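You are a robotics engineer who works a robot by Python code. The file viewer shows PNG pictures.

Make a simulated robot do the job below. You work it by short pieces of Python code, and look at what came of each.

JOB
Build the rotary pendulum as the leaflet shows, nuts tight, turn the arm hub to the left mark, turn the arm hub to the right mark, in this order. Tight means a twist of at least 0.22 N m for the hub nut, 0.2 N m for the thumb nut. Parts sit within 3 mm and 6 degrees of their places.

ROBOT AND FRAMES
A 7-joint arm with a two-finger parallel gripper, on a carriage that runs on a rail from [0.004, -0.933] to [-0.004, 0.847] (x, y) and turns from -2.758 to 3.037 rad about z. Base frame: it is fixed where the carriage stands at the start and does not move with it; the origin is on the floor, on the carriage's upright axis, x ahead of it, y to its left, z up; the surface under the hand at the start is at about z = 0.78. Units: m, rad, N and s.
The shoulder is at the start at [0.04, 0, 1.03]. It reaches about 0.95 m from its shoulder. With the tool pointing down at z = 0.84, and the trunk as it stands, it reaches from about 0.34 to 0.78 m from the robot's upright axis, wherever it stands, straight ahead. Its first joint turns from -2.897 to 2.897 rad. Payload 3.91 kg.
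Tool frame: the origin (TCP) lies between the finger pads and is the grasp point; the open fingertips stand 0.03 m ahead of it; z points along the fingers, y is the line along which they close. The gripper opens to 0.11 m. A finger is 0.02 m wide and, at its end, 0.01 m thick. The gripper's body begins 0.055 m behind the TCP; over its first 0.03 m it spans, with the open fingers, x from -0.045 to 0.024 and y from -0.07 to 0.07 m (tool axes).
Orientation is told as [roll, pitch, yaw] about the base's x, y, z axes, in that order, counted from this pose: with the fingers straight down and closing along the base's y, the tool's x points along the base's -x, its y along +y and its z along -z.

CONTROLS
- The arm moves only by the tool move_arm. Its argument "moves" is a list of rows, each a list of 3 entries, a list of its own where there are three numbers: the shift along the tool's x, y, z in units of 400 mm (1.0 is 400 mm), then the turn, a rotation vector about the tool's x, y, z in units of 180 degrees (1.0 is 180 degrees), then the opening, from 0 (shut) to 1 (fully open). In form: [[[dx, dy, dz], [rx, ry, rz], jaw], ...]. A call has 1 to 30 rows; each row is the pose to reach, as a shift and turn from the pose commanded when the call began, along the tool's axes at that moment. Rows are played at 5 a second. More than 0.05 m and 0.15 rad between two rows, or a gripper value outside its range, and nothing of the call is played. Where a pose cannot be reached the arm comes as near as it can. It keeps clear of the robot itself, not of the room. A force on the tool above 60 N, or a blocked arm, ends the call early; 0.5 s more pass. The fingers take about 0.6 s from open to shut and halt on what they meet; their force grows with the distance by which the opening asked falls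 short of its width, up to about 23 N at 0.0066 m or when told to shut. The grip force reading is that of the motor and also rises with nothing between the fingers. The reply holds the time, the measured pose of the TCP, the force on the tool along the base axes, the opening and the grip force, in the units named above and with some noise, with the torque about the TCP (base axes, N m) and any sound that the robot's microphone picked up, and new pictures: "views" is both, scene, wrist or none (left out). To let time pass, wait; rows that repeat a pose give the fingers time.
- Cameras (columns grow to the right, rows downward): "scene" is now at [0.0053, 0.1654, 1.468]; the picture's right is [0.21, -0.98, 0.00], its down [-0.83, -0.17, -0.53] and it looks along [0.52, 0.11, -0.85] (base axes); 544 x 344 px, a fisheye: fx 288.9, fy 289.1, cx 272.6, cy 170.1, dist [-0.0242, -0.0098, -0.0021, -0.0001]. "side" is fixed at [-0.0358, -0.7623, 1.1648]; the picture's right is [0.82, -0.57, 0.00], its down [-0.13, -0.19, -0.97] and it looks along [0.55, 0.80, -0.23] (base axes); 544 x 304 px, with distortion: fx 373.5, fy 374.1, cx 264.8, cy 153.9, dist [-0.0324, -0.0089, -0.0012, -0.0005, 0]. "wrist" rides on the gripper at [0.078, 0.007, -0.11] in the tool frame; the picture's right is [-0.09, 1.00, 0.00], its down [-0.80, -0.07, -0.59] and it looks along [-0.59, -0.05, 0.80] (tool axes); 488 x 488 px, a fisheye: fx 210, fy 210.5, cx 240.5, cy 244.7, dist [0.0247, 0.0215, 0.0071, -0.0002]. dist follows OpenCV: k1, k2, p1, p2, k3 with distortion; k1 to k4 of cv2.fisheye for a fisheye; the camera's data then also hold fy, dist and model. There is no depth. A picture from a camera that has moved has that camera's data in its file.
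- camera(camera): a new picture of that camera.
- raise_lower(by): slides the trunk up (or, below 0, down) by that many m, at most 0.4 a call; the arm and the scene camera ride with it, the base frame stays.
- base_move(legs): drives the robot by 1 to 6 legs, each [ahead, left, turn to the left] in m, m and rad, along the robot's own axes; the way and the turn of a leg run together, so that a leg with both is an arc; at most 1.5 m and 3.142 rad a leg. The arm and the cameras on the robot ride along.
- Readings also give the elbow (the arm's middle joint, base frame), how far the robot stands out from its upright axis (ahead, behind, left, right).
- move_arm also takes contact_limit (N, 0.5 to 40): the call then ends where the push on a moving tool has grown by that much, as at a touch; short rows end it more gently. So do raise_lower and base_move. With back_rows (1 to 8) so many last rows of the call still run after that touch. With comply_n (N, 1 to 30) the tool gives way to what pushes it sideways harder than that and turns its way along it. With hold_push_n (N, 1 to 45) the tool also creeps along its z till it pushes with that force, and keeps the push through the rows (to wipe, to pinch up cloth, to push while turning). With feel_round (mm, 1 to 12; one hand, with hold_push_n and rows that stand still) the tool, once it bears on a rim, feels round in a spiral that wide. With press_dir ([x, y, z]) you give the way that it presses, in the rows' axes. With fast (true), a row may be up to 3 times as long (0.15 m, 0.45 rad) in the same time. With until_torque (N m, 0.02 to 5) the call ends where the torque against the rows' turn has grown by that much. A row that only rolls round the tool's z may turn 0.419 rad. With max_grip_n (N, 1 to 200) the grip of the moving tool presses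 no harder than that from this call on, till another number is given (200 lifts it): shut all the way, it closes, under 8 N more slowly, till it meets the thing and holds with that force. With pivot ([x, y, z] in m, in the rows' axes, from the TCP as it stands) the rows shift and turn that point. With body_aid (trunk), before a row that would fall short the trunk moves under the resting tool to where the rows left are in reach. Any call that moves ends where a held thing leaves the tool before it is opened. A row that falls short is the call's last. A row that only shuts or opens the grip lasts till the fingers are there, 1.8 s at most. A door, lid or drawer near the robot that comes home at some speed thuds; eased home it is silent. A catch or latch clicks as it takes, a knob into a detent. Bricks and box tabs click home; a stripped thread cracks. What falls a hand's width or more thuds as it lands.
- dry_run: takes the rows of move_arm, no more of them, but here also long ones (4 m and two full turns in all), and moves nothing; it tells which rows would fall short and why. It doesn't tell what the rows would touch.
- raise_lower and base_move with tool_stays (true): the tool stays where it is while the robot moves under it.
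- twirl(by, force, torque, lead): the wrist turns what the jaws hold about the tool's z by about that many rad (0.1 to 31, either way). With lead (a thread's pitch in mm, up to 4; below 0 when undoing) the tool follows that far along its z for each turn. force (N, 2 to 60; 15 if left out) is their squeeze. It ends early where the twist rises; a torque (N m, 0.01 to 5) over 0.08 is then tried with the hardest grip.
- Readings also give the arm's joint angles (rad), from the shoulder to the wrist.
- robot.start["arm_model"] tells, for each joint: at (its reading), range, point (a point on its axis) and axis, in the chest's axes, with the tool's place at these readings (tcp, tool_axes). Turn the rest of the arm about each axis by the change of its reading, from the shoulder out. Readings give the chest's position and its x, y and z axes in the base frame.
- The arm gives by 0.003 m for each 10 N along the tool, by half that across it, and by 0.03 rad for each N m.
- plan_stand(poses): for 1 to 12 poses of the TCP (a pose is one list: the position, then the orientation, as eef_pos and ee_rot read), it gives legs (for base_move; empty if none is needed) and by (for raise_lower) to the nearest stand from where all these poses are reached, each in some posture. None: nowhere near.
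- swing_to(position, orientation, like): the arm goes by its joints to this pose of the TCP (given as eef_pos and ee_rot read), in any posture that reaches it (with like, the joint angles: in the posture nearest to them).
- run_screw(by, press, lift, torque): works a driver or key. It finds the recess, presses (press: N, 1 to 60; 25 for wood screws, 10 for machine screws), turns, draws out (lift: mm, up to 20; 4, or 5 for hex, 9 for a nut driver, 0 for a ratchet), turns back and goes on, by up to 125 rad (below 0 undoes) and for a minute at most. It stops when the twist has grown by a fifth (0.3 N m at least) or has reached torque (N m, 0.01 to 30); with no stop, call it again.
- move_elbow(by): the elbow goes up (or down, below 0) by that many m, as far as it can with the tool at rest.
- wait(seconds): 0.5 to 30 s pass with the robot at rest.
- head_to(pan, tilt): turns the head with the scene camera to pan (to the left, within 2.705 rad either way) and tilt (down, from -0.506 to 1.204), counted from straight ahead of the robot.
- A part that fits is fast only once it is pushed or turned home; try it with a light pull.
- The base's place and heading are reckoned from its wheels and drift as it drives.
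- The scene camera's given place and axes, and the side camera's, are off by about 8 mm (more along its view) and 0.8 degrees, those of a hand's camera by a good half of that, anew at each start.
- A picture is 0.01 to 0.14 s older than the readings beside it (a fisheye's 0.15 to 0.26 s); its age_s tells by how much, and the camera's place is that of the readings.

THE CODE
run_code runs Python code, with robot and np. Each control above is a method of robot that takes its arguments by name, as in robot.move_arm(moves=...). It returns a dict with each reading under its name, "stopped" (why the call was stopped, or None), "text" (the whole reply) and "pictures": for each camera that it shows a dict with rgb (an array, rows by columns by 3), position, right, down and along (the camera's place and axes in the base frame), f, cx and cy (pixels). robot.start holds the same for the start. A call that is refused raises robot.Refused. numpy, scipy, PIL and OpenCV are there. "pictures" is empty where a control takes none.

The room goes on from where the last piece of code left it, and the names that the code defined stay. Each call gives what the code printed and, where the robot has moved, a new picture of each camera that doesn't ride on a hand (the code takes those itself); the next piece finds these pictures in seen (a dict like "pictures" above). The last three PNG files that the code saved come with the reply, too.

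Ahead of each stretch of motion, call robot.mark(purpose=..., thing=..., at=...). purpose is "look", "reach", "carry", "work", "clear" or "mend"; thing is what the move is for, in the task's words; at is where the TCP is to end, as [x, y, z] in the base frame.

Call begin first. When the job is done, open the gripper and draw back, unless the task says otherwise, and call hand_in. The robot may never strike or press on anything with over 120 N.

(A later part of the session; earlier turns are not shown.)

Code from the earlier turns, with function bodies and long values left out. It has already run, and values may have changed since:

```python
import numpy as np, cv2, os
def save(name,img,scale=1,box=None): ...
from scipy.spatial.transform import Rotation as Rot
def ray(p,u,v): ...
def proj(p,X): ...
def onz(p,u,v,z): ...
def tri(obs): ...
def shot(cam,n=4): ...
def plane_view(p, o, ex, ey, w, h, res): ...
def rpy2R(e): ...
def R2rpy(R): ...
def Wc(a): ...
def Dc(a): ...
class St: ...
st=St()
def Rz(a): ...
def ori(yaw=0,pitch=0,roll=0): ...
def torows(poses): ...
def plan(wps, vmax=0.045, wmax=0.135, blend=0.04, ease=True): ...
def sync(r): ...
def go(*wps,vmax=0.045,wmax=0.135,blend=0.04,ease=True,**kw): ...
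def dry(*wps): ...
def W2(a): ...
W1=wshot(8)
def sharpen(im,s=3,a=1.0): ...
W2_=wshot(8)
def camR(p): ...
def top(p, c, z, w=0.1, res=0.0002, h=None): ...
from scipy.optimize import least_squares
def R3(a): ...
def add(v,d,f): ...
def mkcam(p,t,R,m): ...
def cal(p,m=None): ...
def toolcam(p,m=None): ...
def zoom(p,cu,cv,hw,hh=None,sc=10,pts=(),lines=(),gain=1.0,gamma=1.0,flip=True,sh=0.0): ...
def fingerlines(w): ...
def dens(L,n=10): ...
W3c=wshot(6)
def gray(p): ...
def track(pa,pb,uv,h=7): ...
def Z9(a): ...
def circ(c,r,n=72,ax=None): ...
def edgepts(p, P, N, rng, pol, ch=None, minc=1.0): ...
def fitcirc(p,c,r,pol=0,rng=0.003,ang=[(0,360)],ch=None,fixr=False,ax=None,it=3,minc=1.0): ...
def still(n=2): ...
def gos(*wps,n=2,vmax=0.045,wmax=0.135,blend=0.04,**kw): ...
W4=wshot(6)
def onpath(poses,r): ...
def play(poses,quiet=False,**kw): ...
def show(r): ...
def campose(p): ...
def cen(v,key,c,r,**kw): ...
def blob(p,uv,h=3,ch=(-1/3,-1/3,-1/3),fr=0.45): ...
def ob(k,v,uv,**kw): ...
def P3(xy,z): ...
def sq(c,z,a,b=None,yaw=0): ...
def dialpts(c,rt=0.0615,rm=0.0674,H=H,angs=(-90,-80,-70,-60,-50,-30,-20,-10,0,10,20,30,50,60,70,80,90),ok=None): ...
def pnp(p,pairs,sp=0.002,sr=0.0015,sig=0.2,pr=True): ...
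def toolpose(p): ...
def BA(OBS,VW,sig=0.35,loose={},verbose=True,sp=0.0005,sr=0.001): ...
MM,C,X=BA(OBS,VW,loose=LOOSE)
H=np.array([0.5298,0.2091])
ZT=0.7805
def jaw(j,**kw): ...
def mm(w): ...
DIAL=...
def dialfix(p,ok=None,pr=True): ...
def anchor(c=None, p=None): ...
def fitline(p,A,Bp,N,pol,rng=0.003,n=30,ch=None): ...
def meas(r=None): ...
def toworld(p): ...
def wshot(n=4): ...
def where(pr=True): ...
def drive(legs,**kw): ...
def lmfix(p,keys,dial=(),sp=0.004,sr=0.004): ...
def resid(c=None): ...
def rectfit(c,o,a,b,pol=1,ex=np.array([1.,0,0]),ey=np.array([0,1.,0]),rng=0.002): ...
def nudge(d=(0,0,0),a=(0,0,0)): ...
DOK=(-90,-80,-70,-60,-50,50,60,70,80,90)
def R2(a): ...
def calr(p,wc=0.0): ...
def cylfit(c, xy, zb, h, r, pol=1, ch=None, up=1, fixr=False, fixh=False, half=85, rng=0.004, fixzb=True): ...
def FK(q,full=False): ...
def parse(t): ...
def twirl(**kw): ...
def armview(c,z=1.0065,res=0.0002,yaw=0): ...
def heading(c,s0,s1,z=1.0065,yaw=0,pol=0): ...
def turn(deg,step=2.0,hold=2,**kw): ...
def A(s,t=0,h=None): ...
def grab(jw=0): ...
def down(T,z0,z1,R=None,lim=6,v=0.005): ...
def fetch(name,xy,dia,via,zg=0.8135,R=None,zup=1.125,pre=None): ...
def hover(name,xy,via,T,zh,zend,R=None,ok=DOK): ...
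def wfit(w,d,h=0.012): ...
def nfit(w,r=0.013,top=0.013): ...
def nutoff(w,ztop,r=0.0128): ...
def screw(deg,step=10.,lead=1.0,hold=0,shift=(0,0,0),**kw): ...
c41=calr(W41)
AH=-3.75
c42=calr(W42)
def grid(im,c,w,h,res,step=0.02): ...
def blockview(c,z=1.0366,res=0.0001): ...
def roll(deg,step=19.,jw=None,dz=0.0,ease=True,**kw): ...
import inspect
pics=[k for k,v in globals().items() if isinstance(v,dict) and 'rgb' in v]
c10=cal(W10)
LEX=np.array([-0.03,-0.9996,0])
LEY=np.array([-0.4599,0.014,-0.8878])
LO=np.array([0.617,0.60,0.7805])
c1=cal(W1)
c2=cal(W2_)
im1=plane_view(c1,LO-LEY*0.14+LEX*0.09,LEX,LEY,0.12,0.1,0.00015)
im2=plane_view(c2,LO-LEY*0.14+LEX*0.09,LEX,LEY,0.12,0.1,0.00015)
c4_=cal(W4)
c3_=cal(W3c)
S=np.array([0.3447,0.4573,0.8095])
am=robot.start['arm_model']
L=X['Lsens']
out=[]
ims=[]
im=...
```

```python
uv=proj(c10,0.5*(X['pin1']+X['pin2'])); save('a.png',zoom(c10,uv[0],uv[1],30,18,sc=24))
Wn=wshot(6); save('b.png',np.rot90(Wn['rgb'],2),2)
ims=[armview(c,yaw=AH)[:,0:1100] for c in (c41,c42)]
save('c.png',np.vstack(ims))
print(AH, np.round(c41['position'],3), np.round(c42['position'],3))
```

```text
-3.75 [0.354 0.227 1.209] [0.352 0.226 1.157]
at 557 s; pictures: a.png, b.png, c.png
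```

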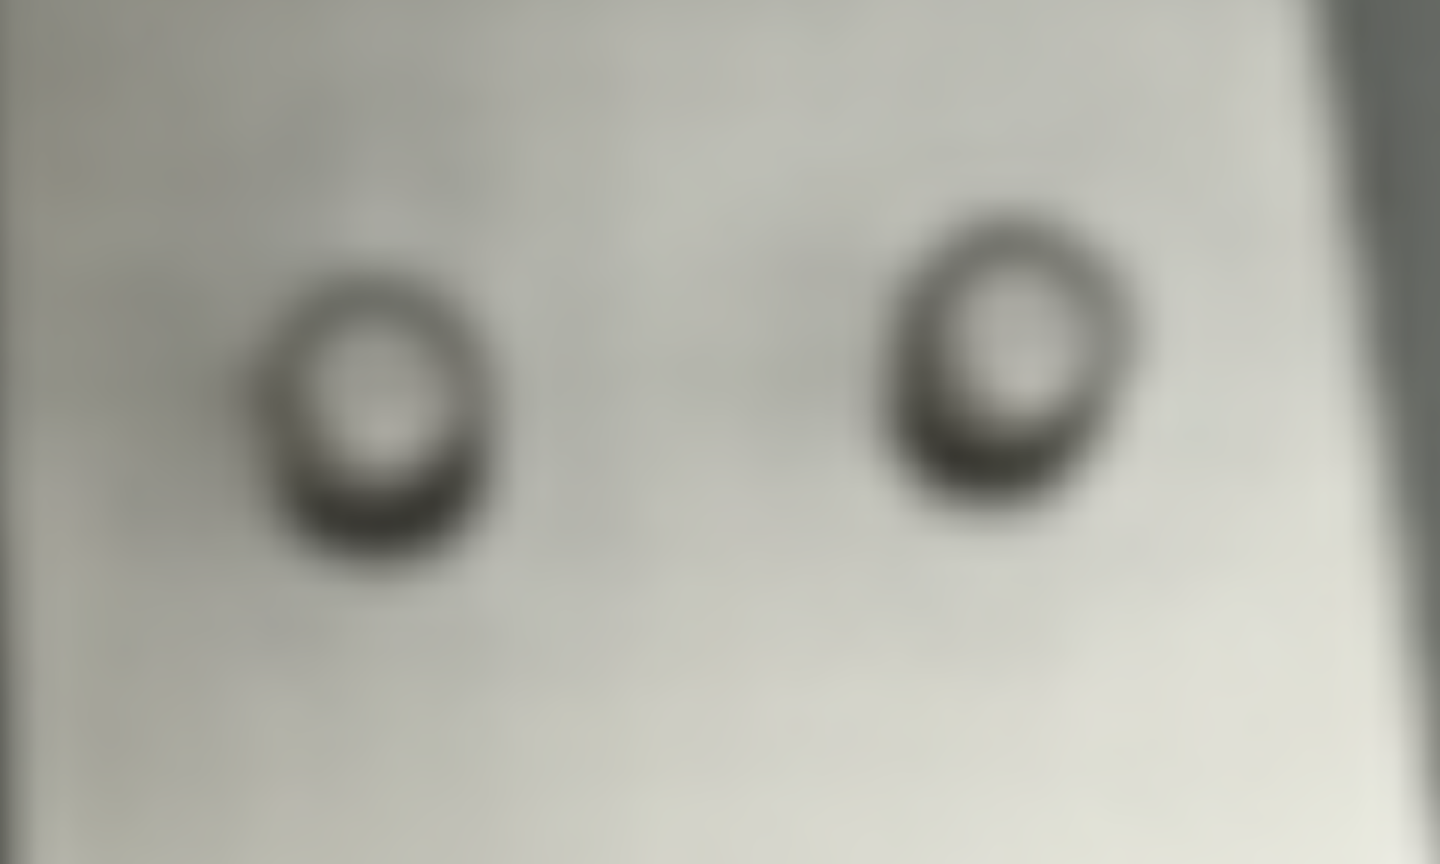

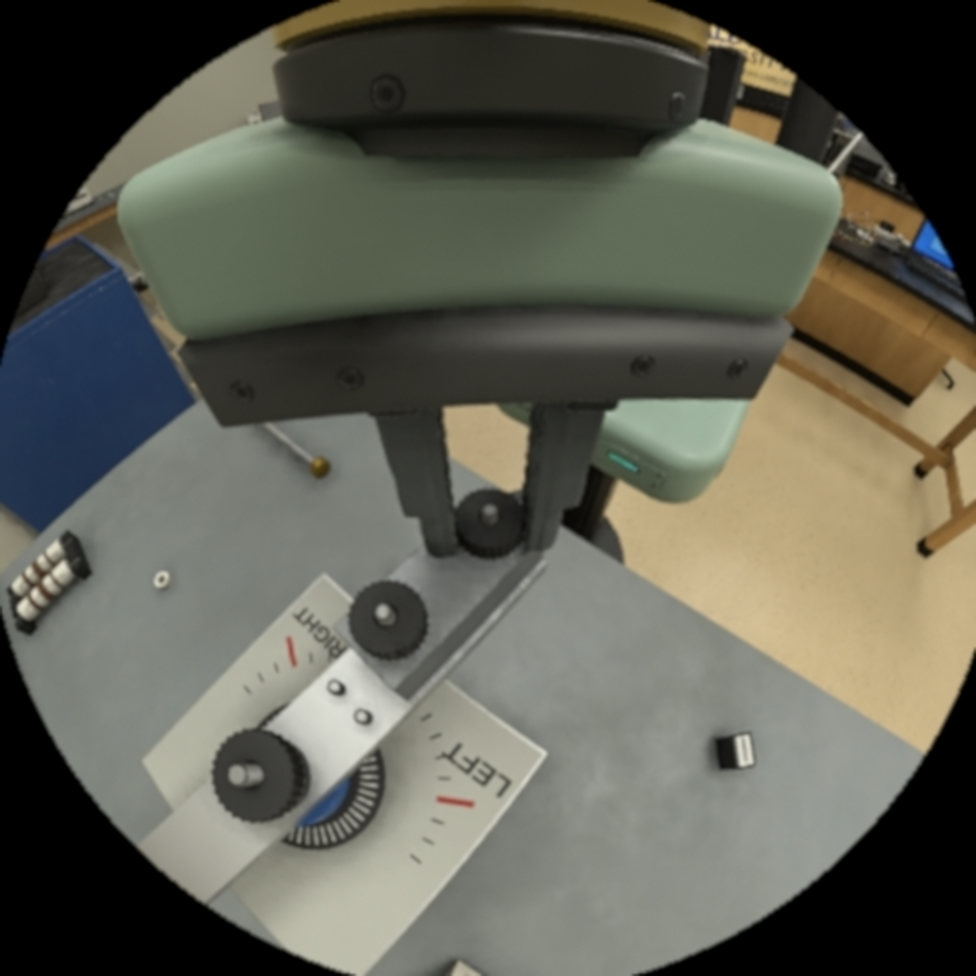

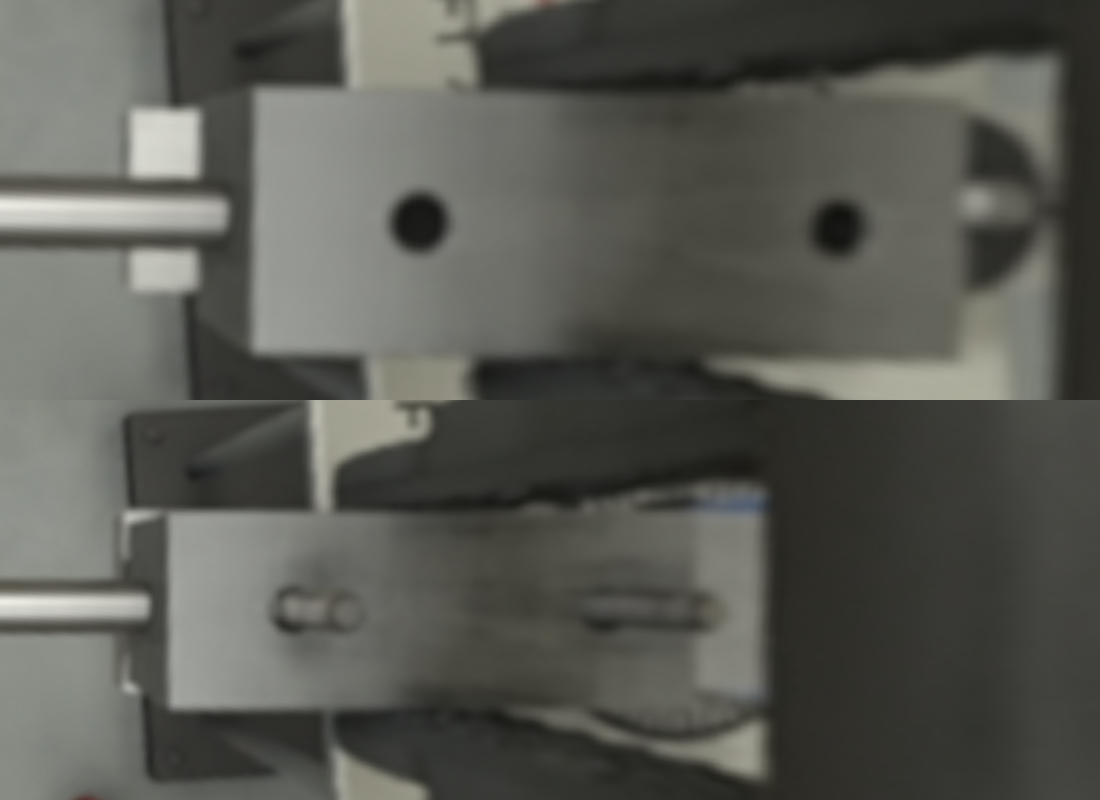

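```python
robot.mark(purpose='clear',thing='thumb nut on the bearing block',at=[float(st.p[0]),float(st.p[1]),1.12])
r=jaw(mm(37))
W43=wshot(10)
print(DIAL.keys(), DOK)
c43=dialfix(W43,ok=[-90,-80,-70,-60,20,30,50,60,70,80,90]); resid(c43)
heading(c43,-0.055,-0.025,yaw=AH); 
save('a.png',armview(c43,yaw=AH))
uv=proj(c43,P3(A(-0.0435),1.009))
save('b.png',zoom(c43,uv[0],uv[1],30,sc=16,lines=[circ(P3(A(-0.0435,t),z),0.0025) for t in (-0.008,0.008) for z in (1.0065,1.0115)]))
```

```text
t 557.2 pos [0.405, 0.216, 1.0686] rpy [  -0.69    0.   -139.63] F [0.0, 0.0, 0.5] T [0.0, -0.02, 0.01] w 0.0363 g 0.0 | stopped: None
    ['mean force: [-0.27, 1.1, 0.12]']
    meas-cmd mm [ 0.3 -1.7  0.3] deg [-0.01 -0.24 -0.42] q [-0.206, 0.033, 0.119, 2.018, 0.009, 1.096, 2.756]
dict_keys([-90, -80, -70, -60, -50, -20, -10, 10, 20, 30, 50, 60, 70, 80, 90]) (-90, -80, -70, -60, -50, 50, 60, 70, 80, 90)
pnp tcp [0.4059 0.2169 1.069 ] vs cam [2.8  1.05 1.62] vs eef [0.95 0.92 0.4 ] vs cmd [ 1.25 -0.78  0.7 ] rot [-0.02 -0.    0.08] rms 0.12
   used 11
   resid [ 1.25 -0.78  0.7   0.02 -0.27 -0.34]
edges (deg, mm) [(np.float64(-3.17), np.float64(18.4)), (np.float64(-2.94), np.float64(-17.77))]
at 557 s; pictures: scene, side, a.png, b.png
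```

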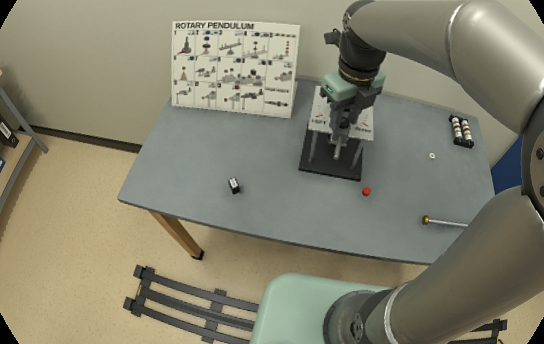

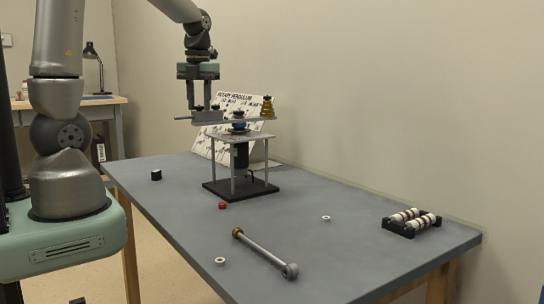

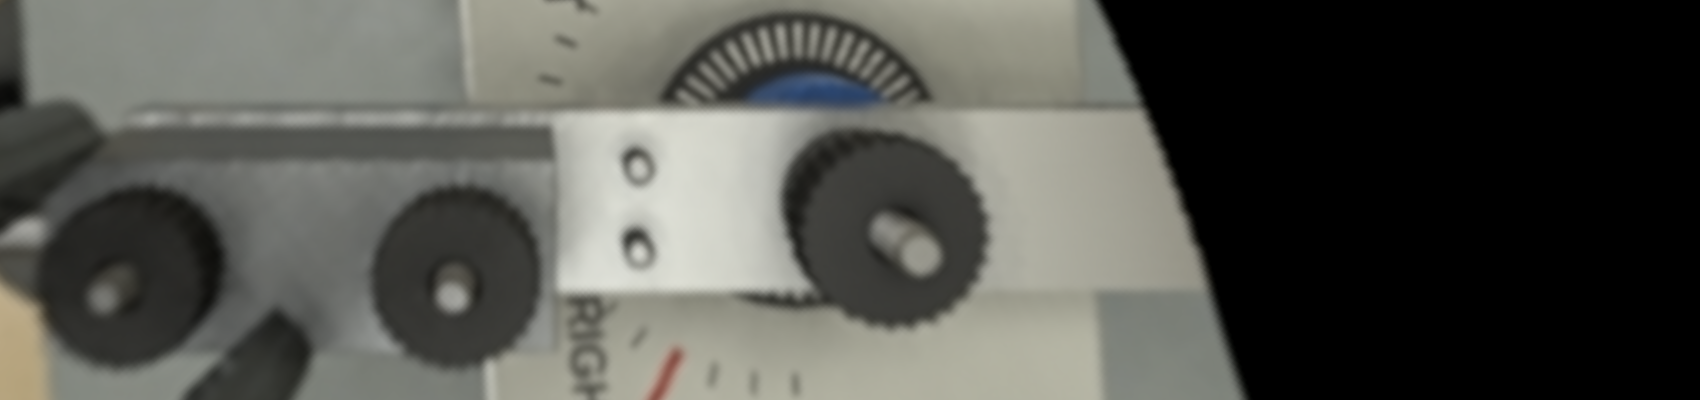

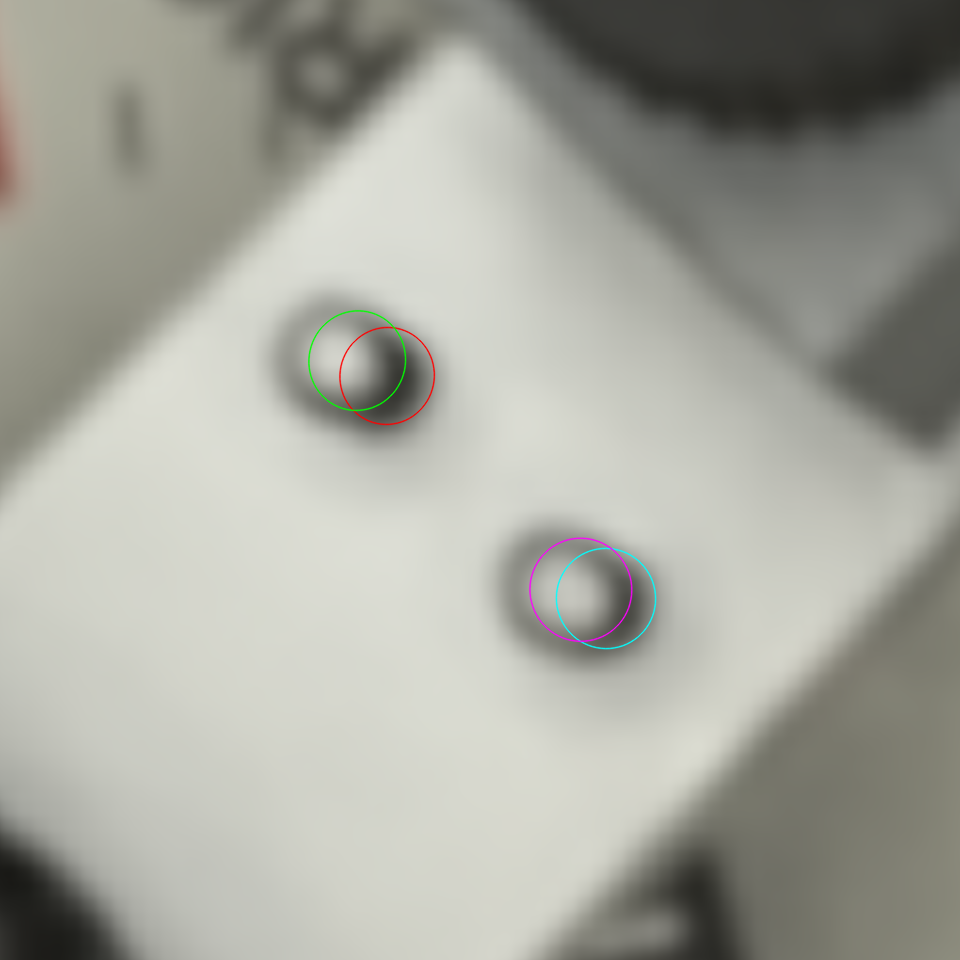

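```python
def edges(c,segs,z=1.0065,yaw=None,hw=0.018,pol=0,rng=0.002):
    yaw=AH if yaw is None else yaw
    u=Rz(np.radians(yaw))@[1.,0,0]; v=Rz(np.radians(yaw))@[0,1.,0]; o=P3(H,z); a=[];b=[];g=[]
    for sg,s0,s1 in segs:
        E=fitline(c,o+s0*u+sg*hw*v,o+s1*u+sg*hw*v,sg*v,pol,rng); a+=list((E-o)@u); b+=list((E-o)@v); g+=[sg]*len(E)
    a,b,g=map(np.array,(a,b,g))
    s=least_squares(lambda x:(x[0]*a+x[1]+g*x[2]-b)*1000,[0,0,hw],loss='cauchy',f_scale=0.2,x_scale=0.001)
    print('heading',round(yaw+np.degrees(s.x[0]),2),'offset mm',round(s.x[1]*1000,2),'half width',round(s.x[2]*1000,2),'mad',round(float(np.median(abs(s.fun))),2)); return yaw+np.degrees(s.x[0]),s.x[1]
edges(c43,[(1,-0.056,-0.040),(1,0.02,0.055),(-1,-0.045,-0.025),(-1,0.03,0.048)])
AH=-3.45
pp=[]
for t in (-0.008,0.008):
    pp.append(cylfit(c43,A(-0.0425,t),1.0065,0.006,0.003,pol=-1,rng=0.0015))
M=Rz(np.radians(AH))[:2,:2]
print([np.round(M.T@(p[:2]-H)*1000,2) for p in pp])
save('b.png',zoom(c43,uv[0],uv[1],30,sc=16,lines=[circ(P3(p,z),p[3]) for p in pp for z in (1.0065,1.0065+p[2])]))
# sensor label
hs=np.radians(37.6); sx=np.array([np.cos(hs),np.sin(hs),0]); sy=np.array([-np.sin(hs),np.cos(hs),0])
obs=[]
for nm in ('W3','W4'):
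    c=C[nm]
    for z in (0.8095,0.8105,0.8115):
        print(nm,z,end=' '); q=rectfit(c,P3(S,z),0.0265,0.015,pol=1,ex=sx,ey=sy,rng=0.0015)
    obs.append((c,*proj(c,q)))
uvs=proj(c43,S); qs=blob(W43,uvs,h=5) ; print(uvs,qs)
print(tri(obs),tri(obs+[(c43,*qs)]))
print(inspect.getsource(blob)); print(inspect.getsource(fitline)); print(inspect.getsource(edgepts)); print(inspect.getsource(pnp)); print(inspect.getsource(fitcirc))
```

```text
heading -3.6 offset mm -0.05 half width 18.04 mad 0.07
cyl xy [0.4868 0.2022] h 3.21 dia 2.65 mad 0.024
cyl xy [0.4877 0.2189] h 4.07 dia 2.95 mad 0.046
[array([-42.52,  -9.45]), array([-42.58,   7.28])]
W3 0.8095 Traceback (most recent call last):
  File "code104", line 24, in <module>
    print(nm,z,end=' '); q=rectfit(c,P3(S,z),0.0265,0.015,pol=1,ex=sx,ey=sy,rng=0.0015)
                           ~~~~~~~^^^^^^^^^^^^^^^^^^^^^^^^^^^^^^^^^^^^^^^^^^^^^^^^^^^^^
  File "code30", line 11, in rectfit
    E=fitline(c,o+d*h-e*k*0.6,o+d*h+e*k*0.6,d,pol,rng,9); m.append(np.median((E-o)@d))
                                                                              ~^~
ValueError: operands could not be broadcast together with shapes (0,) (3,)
at 557 s; pictures: b.png
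```

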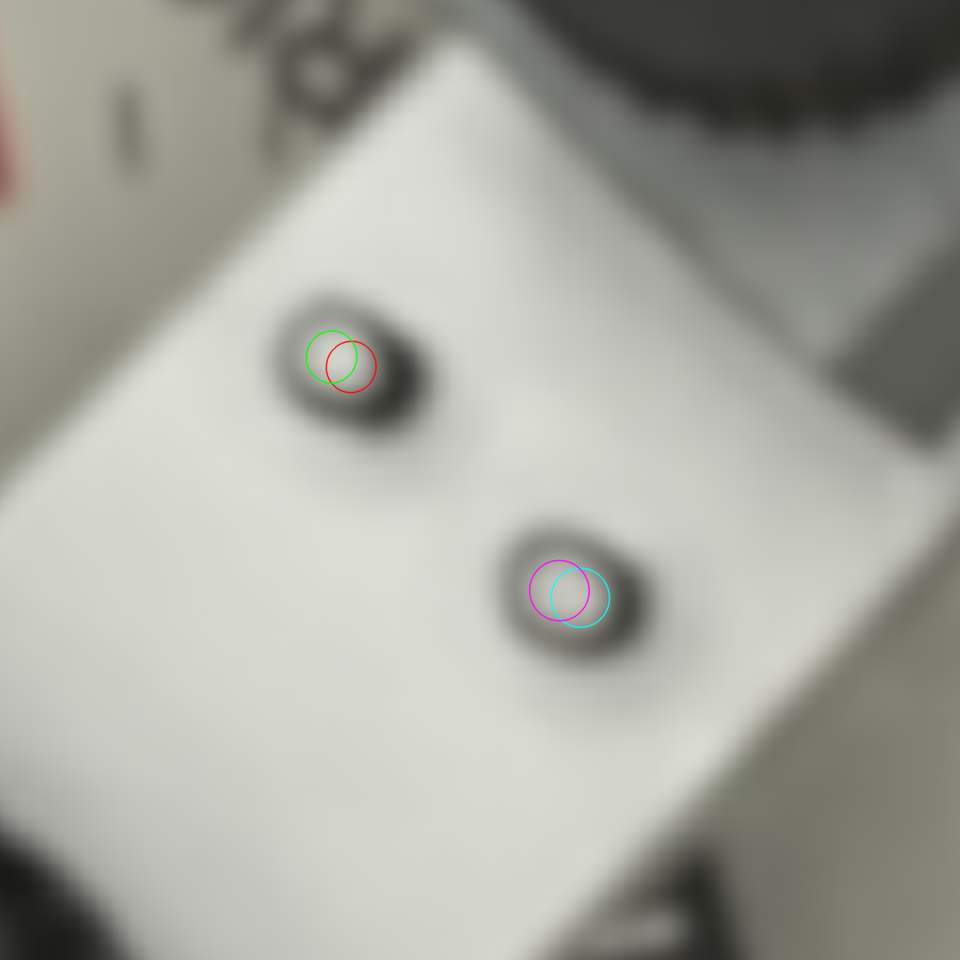

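```python
AH=-3.6
pp=[]
for t in (-0.008,0.008):
    pp.append(cylfit(c43,A(-0.0425,t),1.0065,0.006,0.003,pol=1,rng=0.0015))
M=Rz(np.radians(AH))[:2,:2]
print([np.round(M.T@(p[:2]-H)*1000,2) for p in pp])
save('b.png',zoom(c43,uv[0],uv[1],30,sc=16,lines=[circ(P3(p,z),p[3]) for p in pp for z in (1.0065,1.0065+p[2])]))
obs=[]
for nm in ('W3','W4'):
    c=C[nm]
    for z in (0.8095,0.8105,0.8115):
        print(nm,z,end=' '); q=rectfit(c,P3(S,z),0.0265,0.015,pol=-1,ex=sx,ey=sy,rng=0.0015)
    obs.append((c,*proj(c,q)))
uvs=proj(c43,S); print(uvs)
print(tri(obs))
save('a.png',zoom(c43,uvs[0],uvs[1],20,sc=20,lines=[[S+a*sx*0.0155+b*sy*0.01+[0,0,dz] for a,b in ((1,1),(1,-1),(-1,-1),(-1,1),(1,1))] for dz in (0.001,-0.029)]))
```

```text
cyl xy [0.4865 0.2034] h 7.15 dia 5.63 mad 0.063
cyl xy [0.4876 0.2193] h 5.67 dia 6.01 mad 0.046
[array([-42.86,  -8.45]), array([-42.74,   7.53])]
W3 0.8095 rect [0.3446 0.458  0.8095] 27.4 14.81
W3 0.8105 rect [0.3447 0.4579 0.8105] 27.27 14.74
W3 0.8115 rect [0.3448 0.4577 0.8115] 27.14 14.67
W4 0.8095 rect [0.3444 0.4586 0.8095] 27.03 14.76
W4 0.8105 rect [0.3446 0.4582 0.8105] 26.8 14.62
W4 0.8115 rect [0.3448 0.4579 0.8115] 26.55 14.49
[115.5875 116.4779]
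(array([0.3449, 0.4576, 0.8123]), array([0., 0.]))
at 557 s; pictures: b.png, a.png
```

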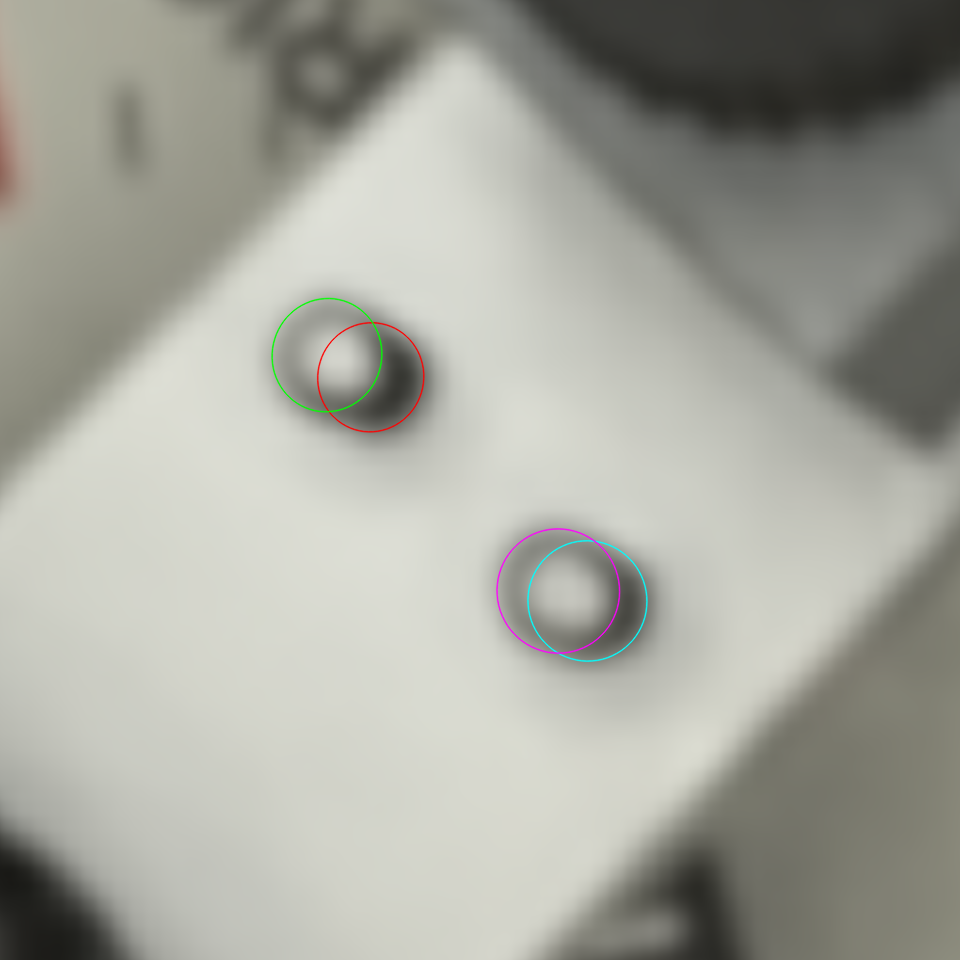

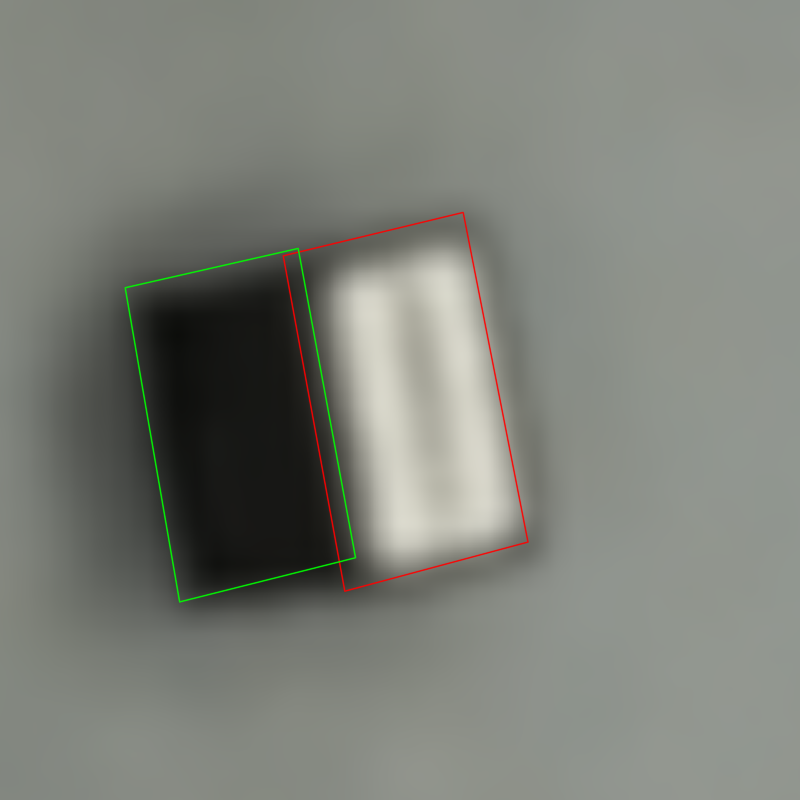

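```python
SXY=np.array([0.3448,0.4578]); RS=ori(-52.4)
robot.mark(purpose='reach',thing='sensor',at=[SXY[0],SXY[1],0.816])
r=go((P3(st.p,1.115),None,None),(np.array([0.37,0.36,1.10]),ori(-100),mm(47)),(P3(SXY,0.92),RS,None),(P3(SXY,0.816),None,None),blend=0.05); resid()
r=grab()
GS=st.gpic; save('a.png',np.rot90(GS['rgb'],2),2)
```

```text
t 560.9 pos [0.3464, 0.4581, 0.8161] rpy [  0.06  -0.23 -52.48] F [0.1, 0.2, -0.4] T [-0.02, 0.0, 0.01] w 0.0466 g 0.1 | stopped: None
    meas-cmd mm [1.6 0.3 0.1] deg [-0.15 -0.19 -0.08] q [-0.609, 0.672, 0.33, 1.951, -0.384, 0.579, 2.114]
   resid [ 1.75  0.24  0.03 -0.14 -0.17 -0.07]
t 561.8 pos [0.3463, 0.4583, 0.8161] rpy [  0.06  -0.23 -52.48] F [0.3, -0.2, -1.1] T [0.0, 0.02, 0.0] w 0.0314 g 22.8 | stopped: None
    ['mean force: [0.08, -0.11, -0.08]']
    meas-cmd mm [1.5 0.5 0.1] deg [-0.15 -0.19 -0.08] q [-0.609, 0.672, 0.33, 1.951, -0.384, 0.579, 2.114]
   grip z 0.816
at 562 s; pictures: scene, side, a.png
```

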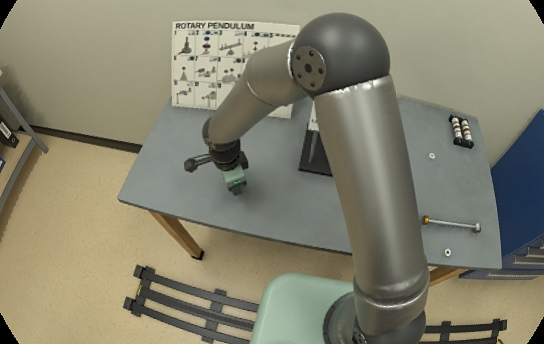

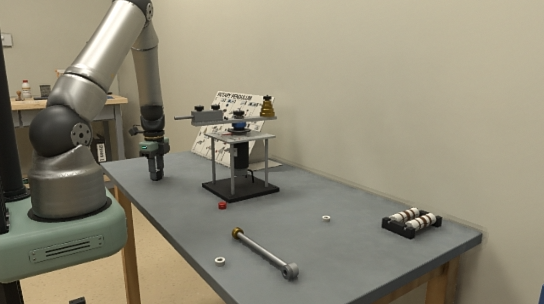

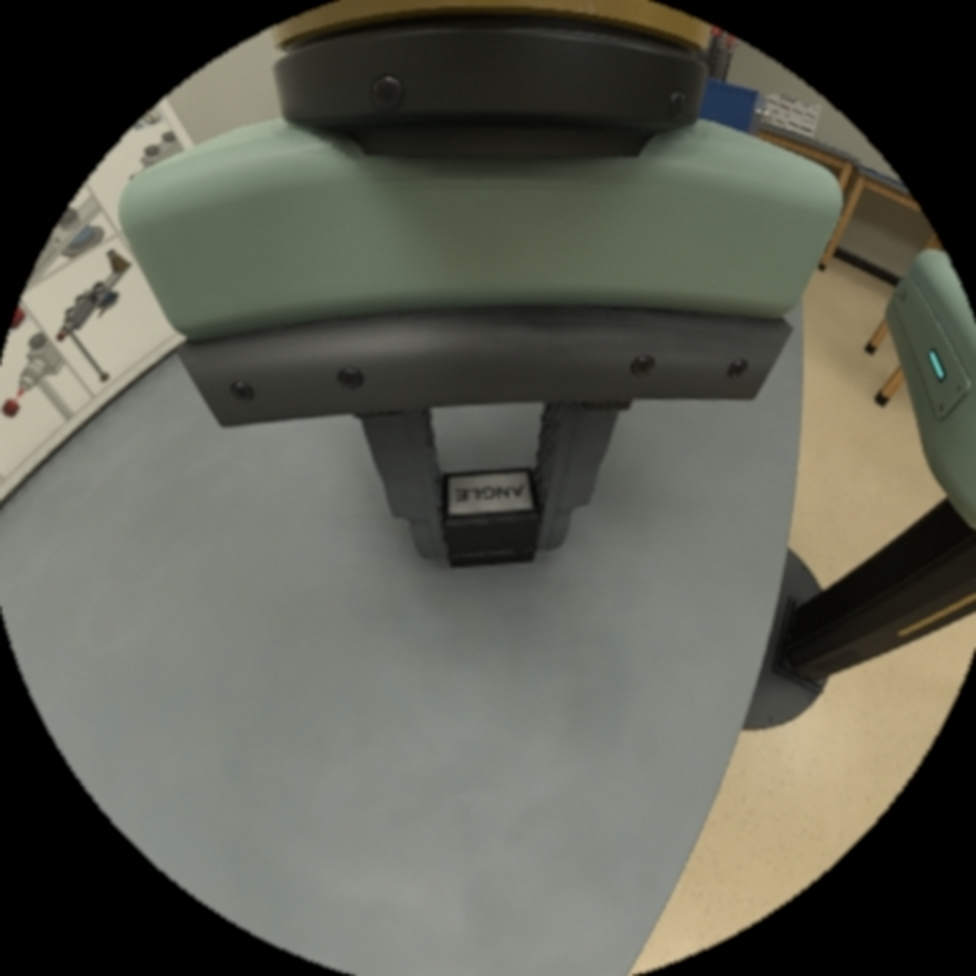

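```python
GS=wshot(10); tc=toolcam(GS)
zb=0.816-ZT
for zt in (zb-0.030,zb-0.031,zb-0.032):
    print(round(zt,4),end=' '); q=rectfit(tc,[0,0,zt],0.0145,0.0266,pol=-1,rng=0.002)
E=fitline(tc,np.array([0.01,-0.01,zb]),np.array([0.01,0.01,zb]),np.array([1.,0,0]),1,0.004); print('bottom front edge x',np.median(E[:,0]),np.polyfit(E[:,1],E[:,0],1))
uv=proj(tc,[0,0,0.02])
box=lambda cx,cy,z,a=0.010,b=0.016:[[cx+i*a,cy+j*b,z] for i,j in ((1,1),(1,-1),(-1,-1),(-1,1),(1,1))]
save('a.png',zoom(tc,uv[0],uv[1],40,sc=12,gamma=0.6,lines=[box(q[0],q[1],zb-0.032),box(q[0],q[1],zb)]))
```

```text
0.0055 rect [-0.0019  0.0001  0.0055] 14.96 27.25
0.0045 rect [-0.0012  0.0001  0.0045] 14.83 27.01
0.0035 rect [-0.0005  0.0002  0.0035] 14.7 26.77
bottom front edge x 0.010164612936986932 [0.0053 0.0102]
at 562 s; pictures: a.png
```

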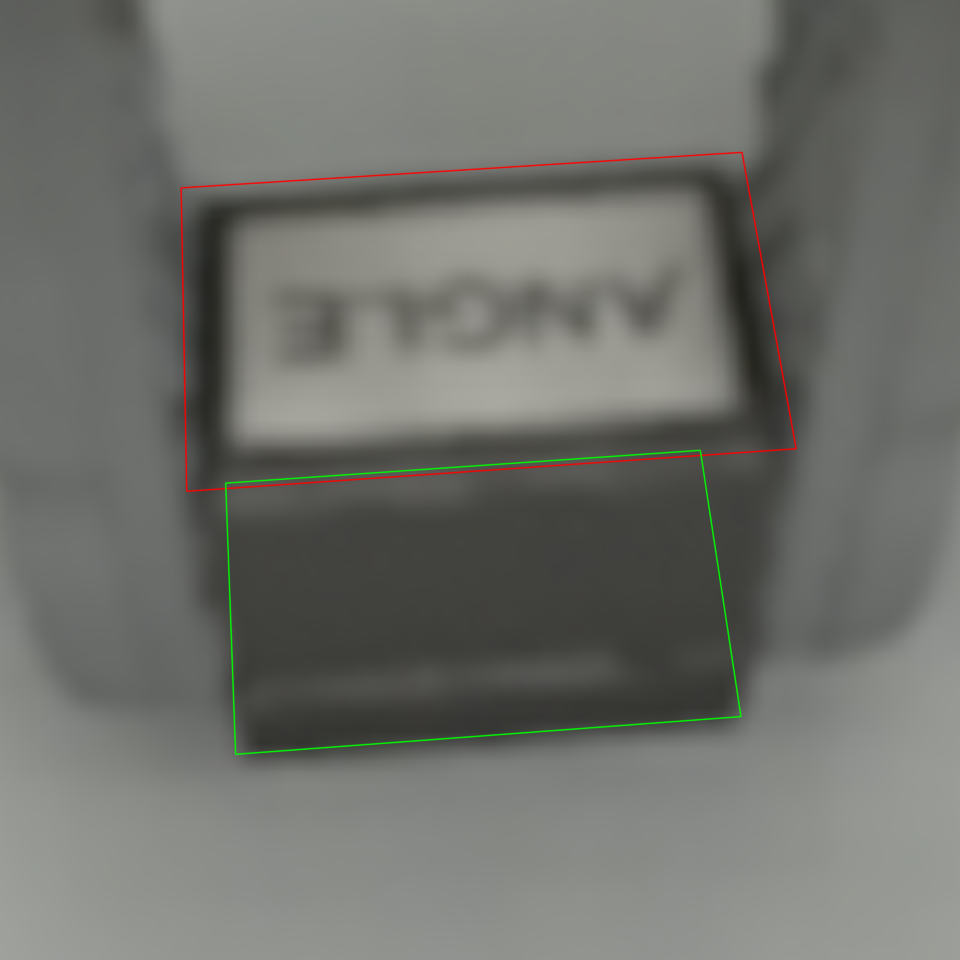

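```python
TP=A(-0.0429,0)
w,c=hover('sensor',SXY,np.array([0.43,0.31,1.125]),TP,1.066,1.042,R=ori(AH),ok=(-70,-60,-50,-20,20,30,50,60,70))
W44,c44=w,c
def sbox(c,off=(0,0.0002),zt=0.0028,zb=0.0355):
    return [[c['t']+c['Rt']@np.array([off[0]+i*0.010,off[1]+j*0.016,z]) for i,j in ((1,1),(1,-1),(-1,-1),(-1,1),(1,1))] for z in (zt,zb)]
cb=c['t']+c['Rt']@np.array([0,0.0002,0.0355]); print('sensor bottom',cb,'err mm',np.round((cb[:2]-TP)*1000,2),'rpy',np.round(np.degrees(Rot.from_matrix(c['Rt']@ori(AH).T).as_rotvec()),2))
uv=proj(c,P3(TP,1.02))
save('a.png',zoom(c,uv[0],uv[1]-15,75,60,sc=8,gamma=0.7,lines=sbox(c)+[circ(P3(A(-0.0429,t),1.0125),0.003) for t in (-0.008,0.008)]+[[P3(A(s,t),1.0366) for s,t in ((-0.145,0.016),(-0.06,0.016),(-0.06,-0.016),(-0.145,-0.016))]],pts=list(DIAL.values())))
```

```text
t 565.1 pos [0.4879, 0.2141, 1.0642] rpy [-0.11 -0.23 -3.61] F [-0.4, 0.4, -1.1] T [0.01, -0.03, 0.0] w 0.0314 g 22.7 | stopped: None
    ['mean force: [0.16, 0.11, -0.54]']
    meas-cmd mm [ 0.92  2.31 -1.8 ] deg [-0.13 -0.22 -0.01] q [0.115, 0.246, 0.447, 1.785, -0.122, 1.133, 0.435]
pnp tcp [0.4866 0.2126 1.0653] vs cam [0.57 0.88 2.11] vs eef [-1.29 -1.52  1.08] vs cmd [-0.38  0.79 -0.72] rot [ 0.01 -0.   -0.03] rms 0.28
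   used 7
   resid [-0.38  0.79 -0.72 -0.12 -0.13  0.07]
sensor bottom [0.4866 0.2127 1.0298] err mm [-0.34  0.92] rpy [-0.11 -0.04  0.12]
at 565 s; pictures: scene, side, a.png
```

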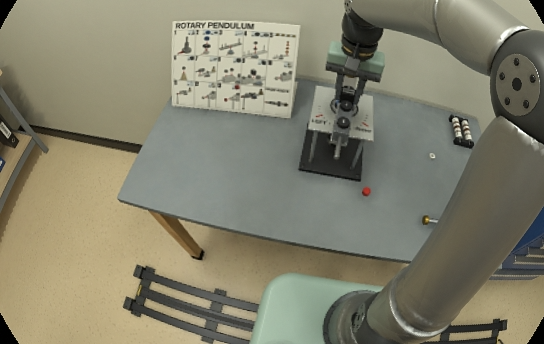

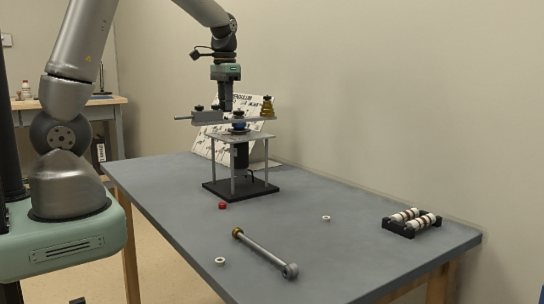

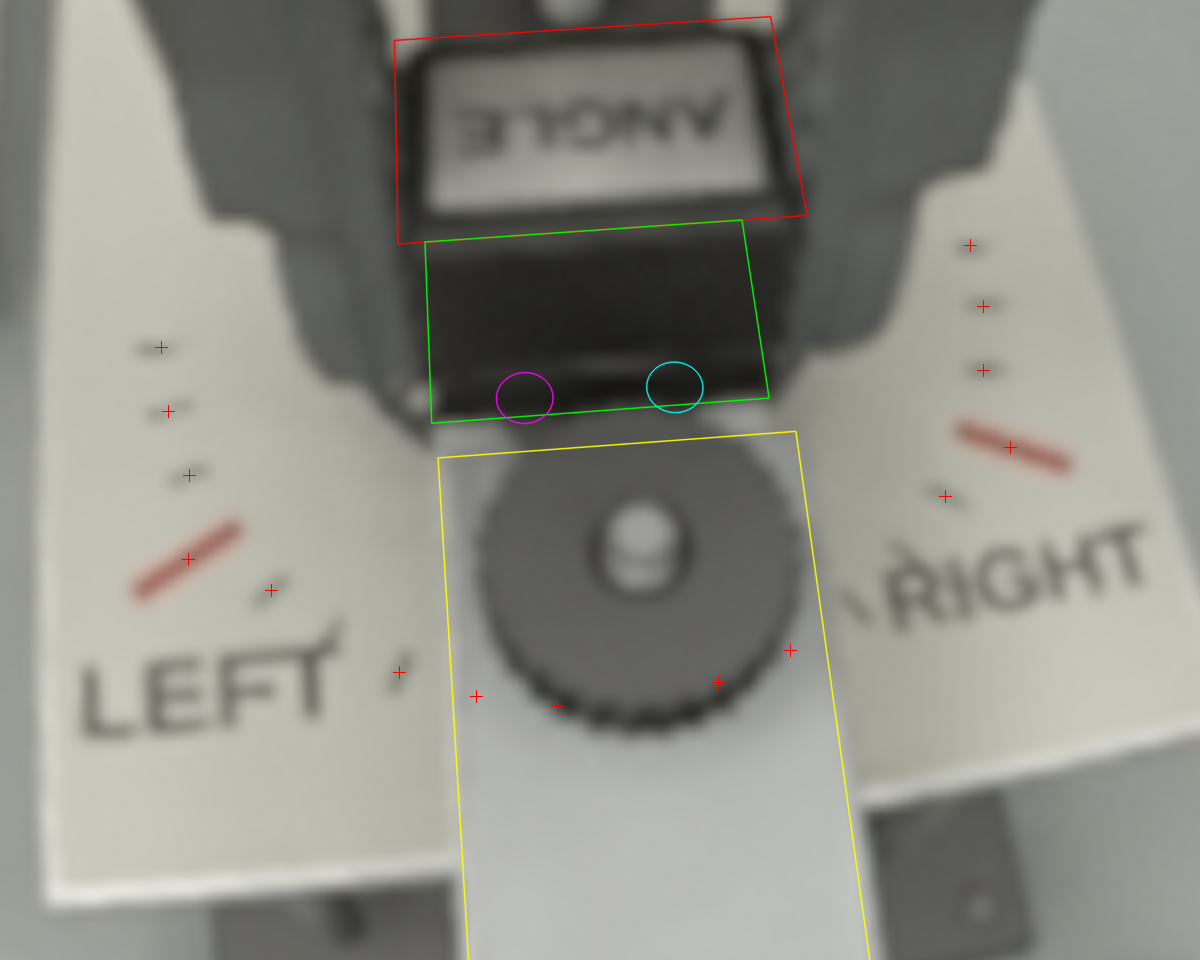

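```python
nudge((-0.3,0.85,-0.7))
r=down(TP,1.054,1.0395,lim=8,v=0.005)
w=wshot(6); c=dialfix(w,ok=DOK); resid(c)
cb=c['t']+c['Rt']@np.array([0,0.0002,0.0355]); print('sensor bottom',cb,'err mm',np.round((cb[:2]-TP)*1000,2))
uv=proj(c,P3(TP,1.02))
save('a.png',zoom(c,uv[0],uv[1]-15,75,60,sc=8,gamma=0.7,lines=sbox(c)))
```

```text
t 566.7 pos [0.4878, 0.2095, 1.0509] rpy [-0.11 -0.23 -3.61] F [-0.3, -0.2, 0.7] T [0.04, -0.02, -0.01] w 0.0314 g 23.2 | stopped: stopped in row 6: the force on the tool changed by as much as was asked; the commanded pose now lies on the row's line, as far along as the tool got
    meas-cmd mm [ 0.82 -2.29 -0.01] deg [-0.13 -0.22 -0.01] q [0.115, 0.26, 0.44, 1.812, -0.127, 1.096, 0.433]
pnp tcp [0.4879 0.2096 1.0497] vs cam [0.61 0.3  0.05] vs eef [ 0.13  0.07 -1.15] vs cmd [ 0.94 -2.22 -1.16] rot [-0.01 -0.01  0.  ] rms 0.23
   used 9
   resid [ 0.94 -2.22 -1.16 -0.14 -0.21  0.02]
sensor bottom [0.4881 0.2097 1.0142] err mm [ 1.08 -2.12]
at 567 s; pictures: scene, side, a.png
```

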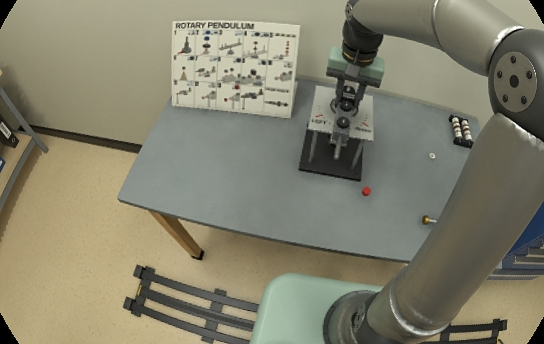

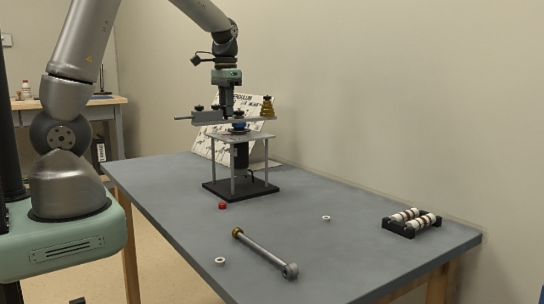

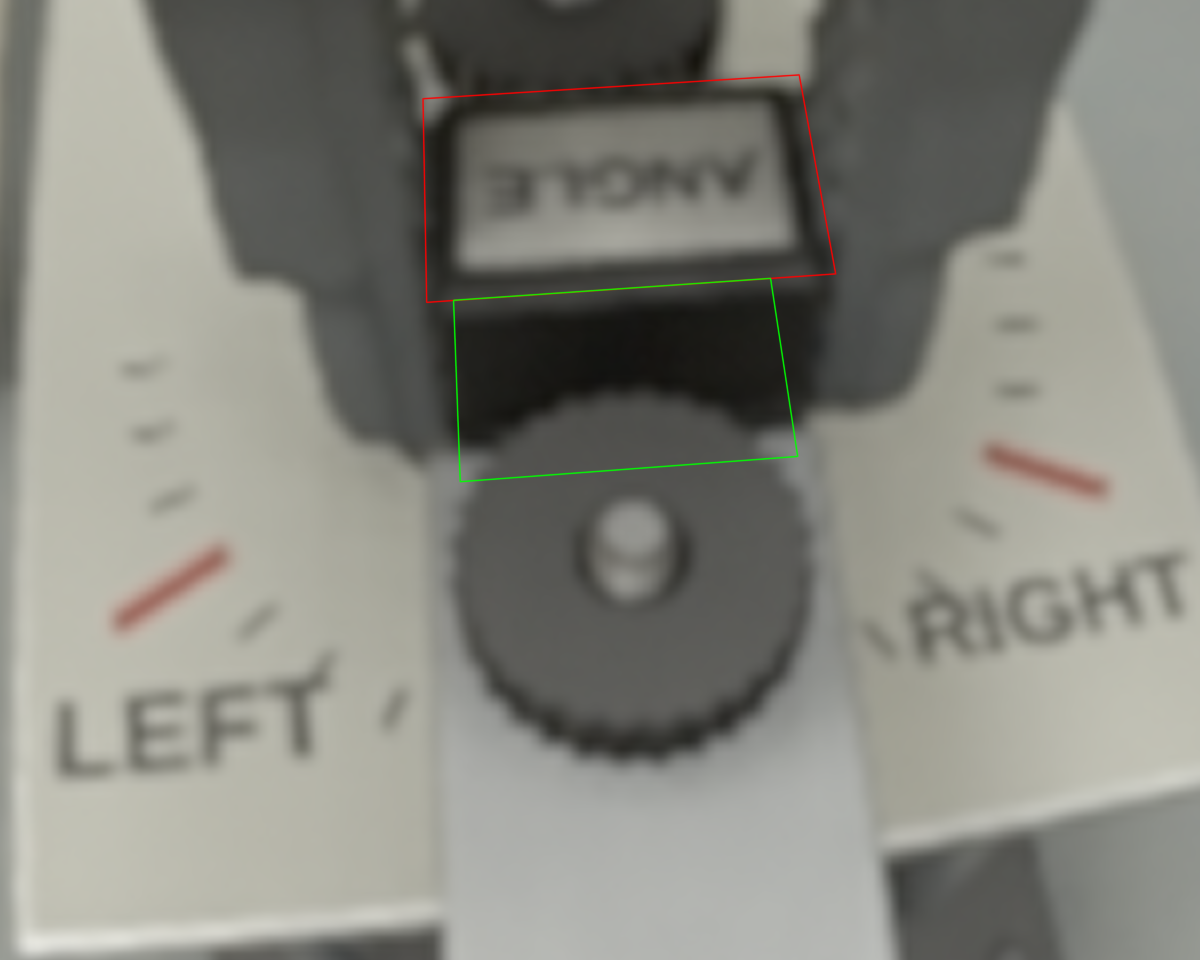

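```python
nudge((0.8,-1.7,-1.0))
z0=st.p[2]
r=play([(P3(TP,z0),st.R,0)]*2)
w=wshot(6); c=dialfix(w,ok=DOK); resid(c)
cb=c['t']+c['Rt']@np.array([0,0.0002,0.0355]); print('sensor bottom',cb,'err mm',np.round((cb[:2]-TP)*1000,2))
if np.abs(cb[:2]-TP).max()<0.0008:
    r=go((P3(TP,1.0395),None,None),vmax=0.004,ease=False,contact_limit=8)
    w=wshot(6); c=dialfix(w,ok=DOK); resid(c)
    cb=c['t']+c['Rt']@np.array([0,0.0002,0.0355]); print('sensor bottom',cb,'err mm',np.round((cb[:2]-TP)*1000,2))
uv=proj(c,P3(TP,1.02))
save('a.png',zoom(c,uv[0],uv[1]-15,75,60,sc=8,gamma=0.7,lines=sbox(c)))
```

```text
t 567.2 pos [0.4881, 0.2116, 1.0496] rpy [-0.11 -0.23 -3.61] F [0.0, 0.7, -0.2] T [-0.03, 0.0, 0.01] w 0.0314 g 23.0 | stopped: None
    meas-cmd mm [ 1.12 -0.19 -0.31] deg [-0.13 -0.22 -0.01] q [0.112, 0.26, 0.442, 1.812, -0.129, 1.096, 0.44]
pnp tcp [0.488  0.2103 1.0499] vs cam [ 1.43 -0.78  0.82] vs eef [-0.12 -1.31  0.28] vs cmd [ 0.99 -1.51 -0.03] rot [-0.03 -0.01  0.11] rms 0.26
   used 9
   resid [ 0.99 -1.51 -0.03 -0.17 -0.12 -0.02]
sensor bottom [0.488  0.2103 1.0144] err mm [ 1.02 -1.46]
at 567 s; pictures: scene, side, a.png
```

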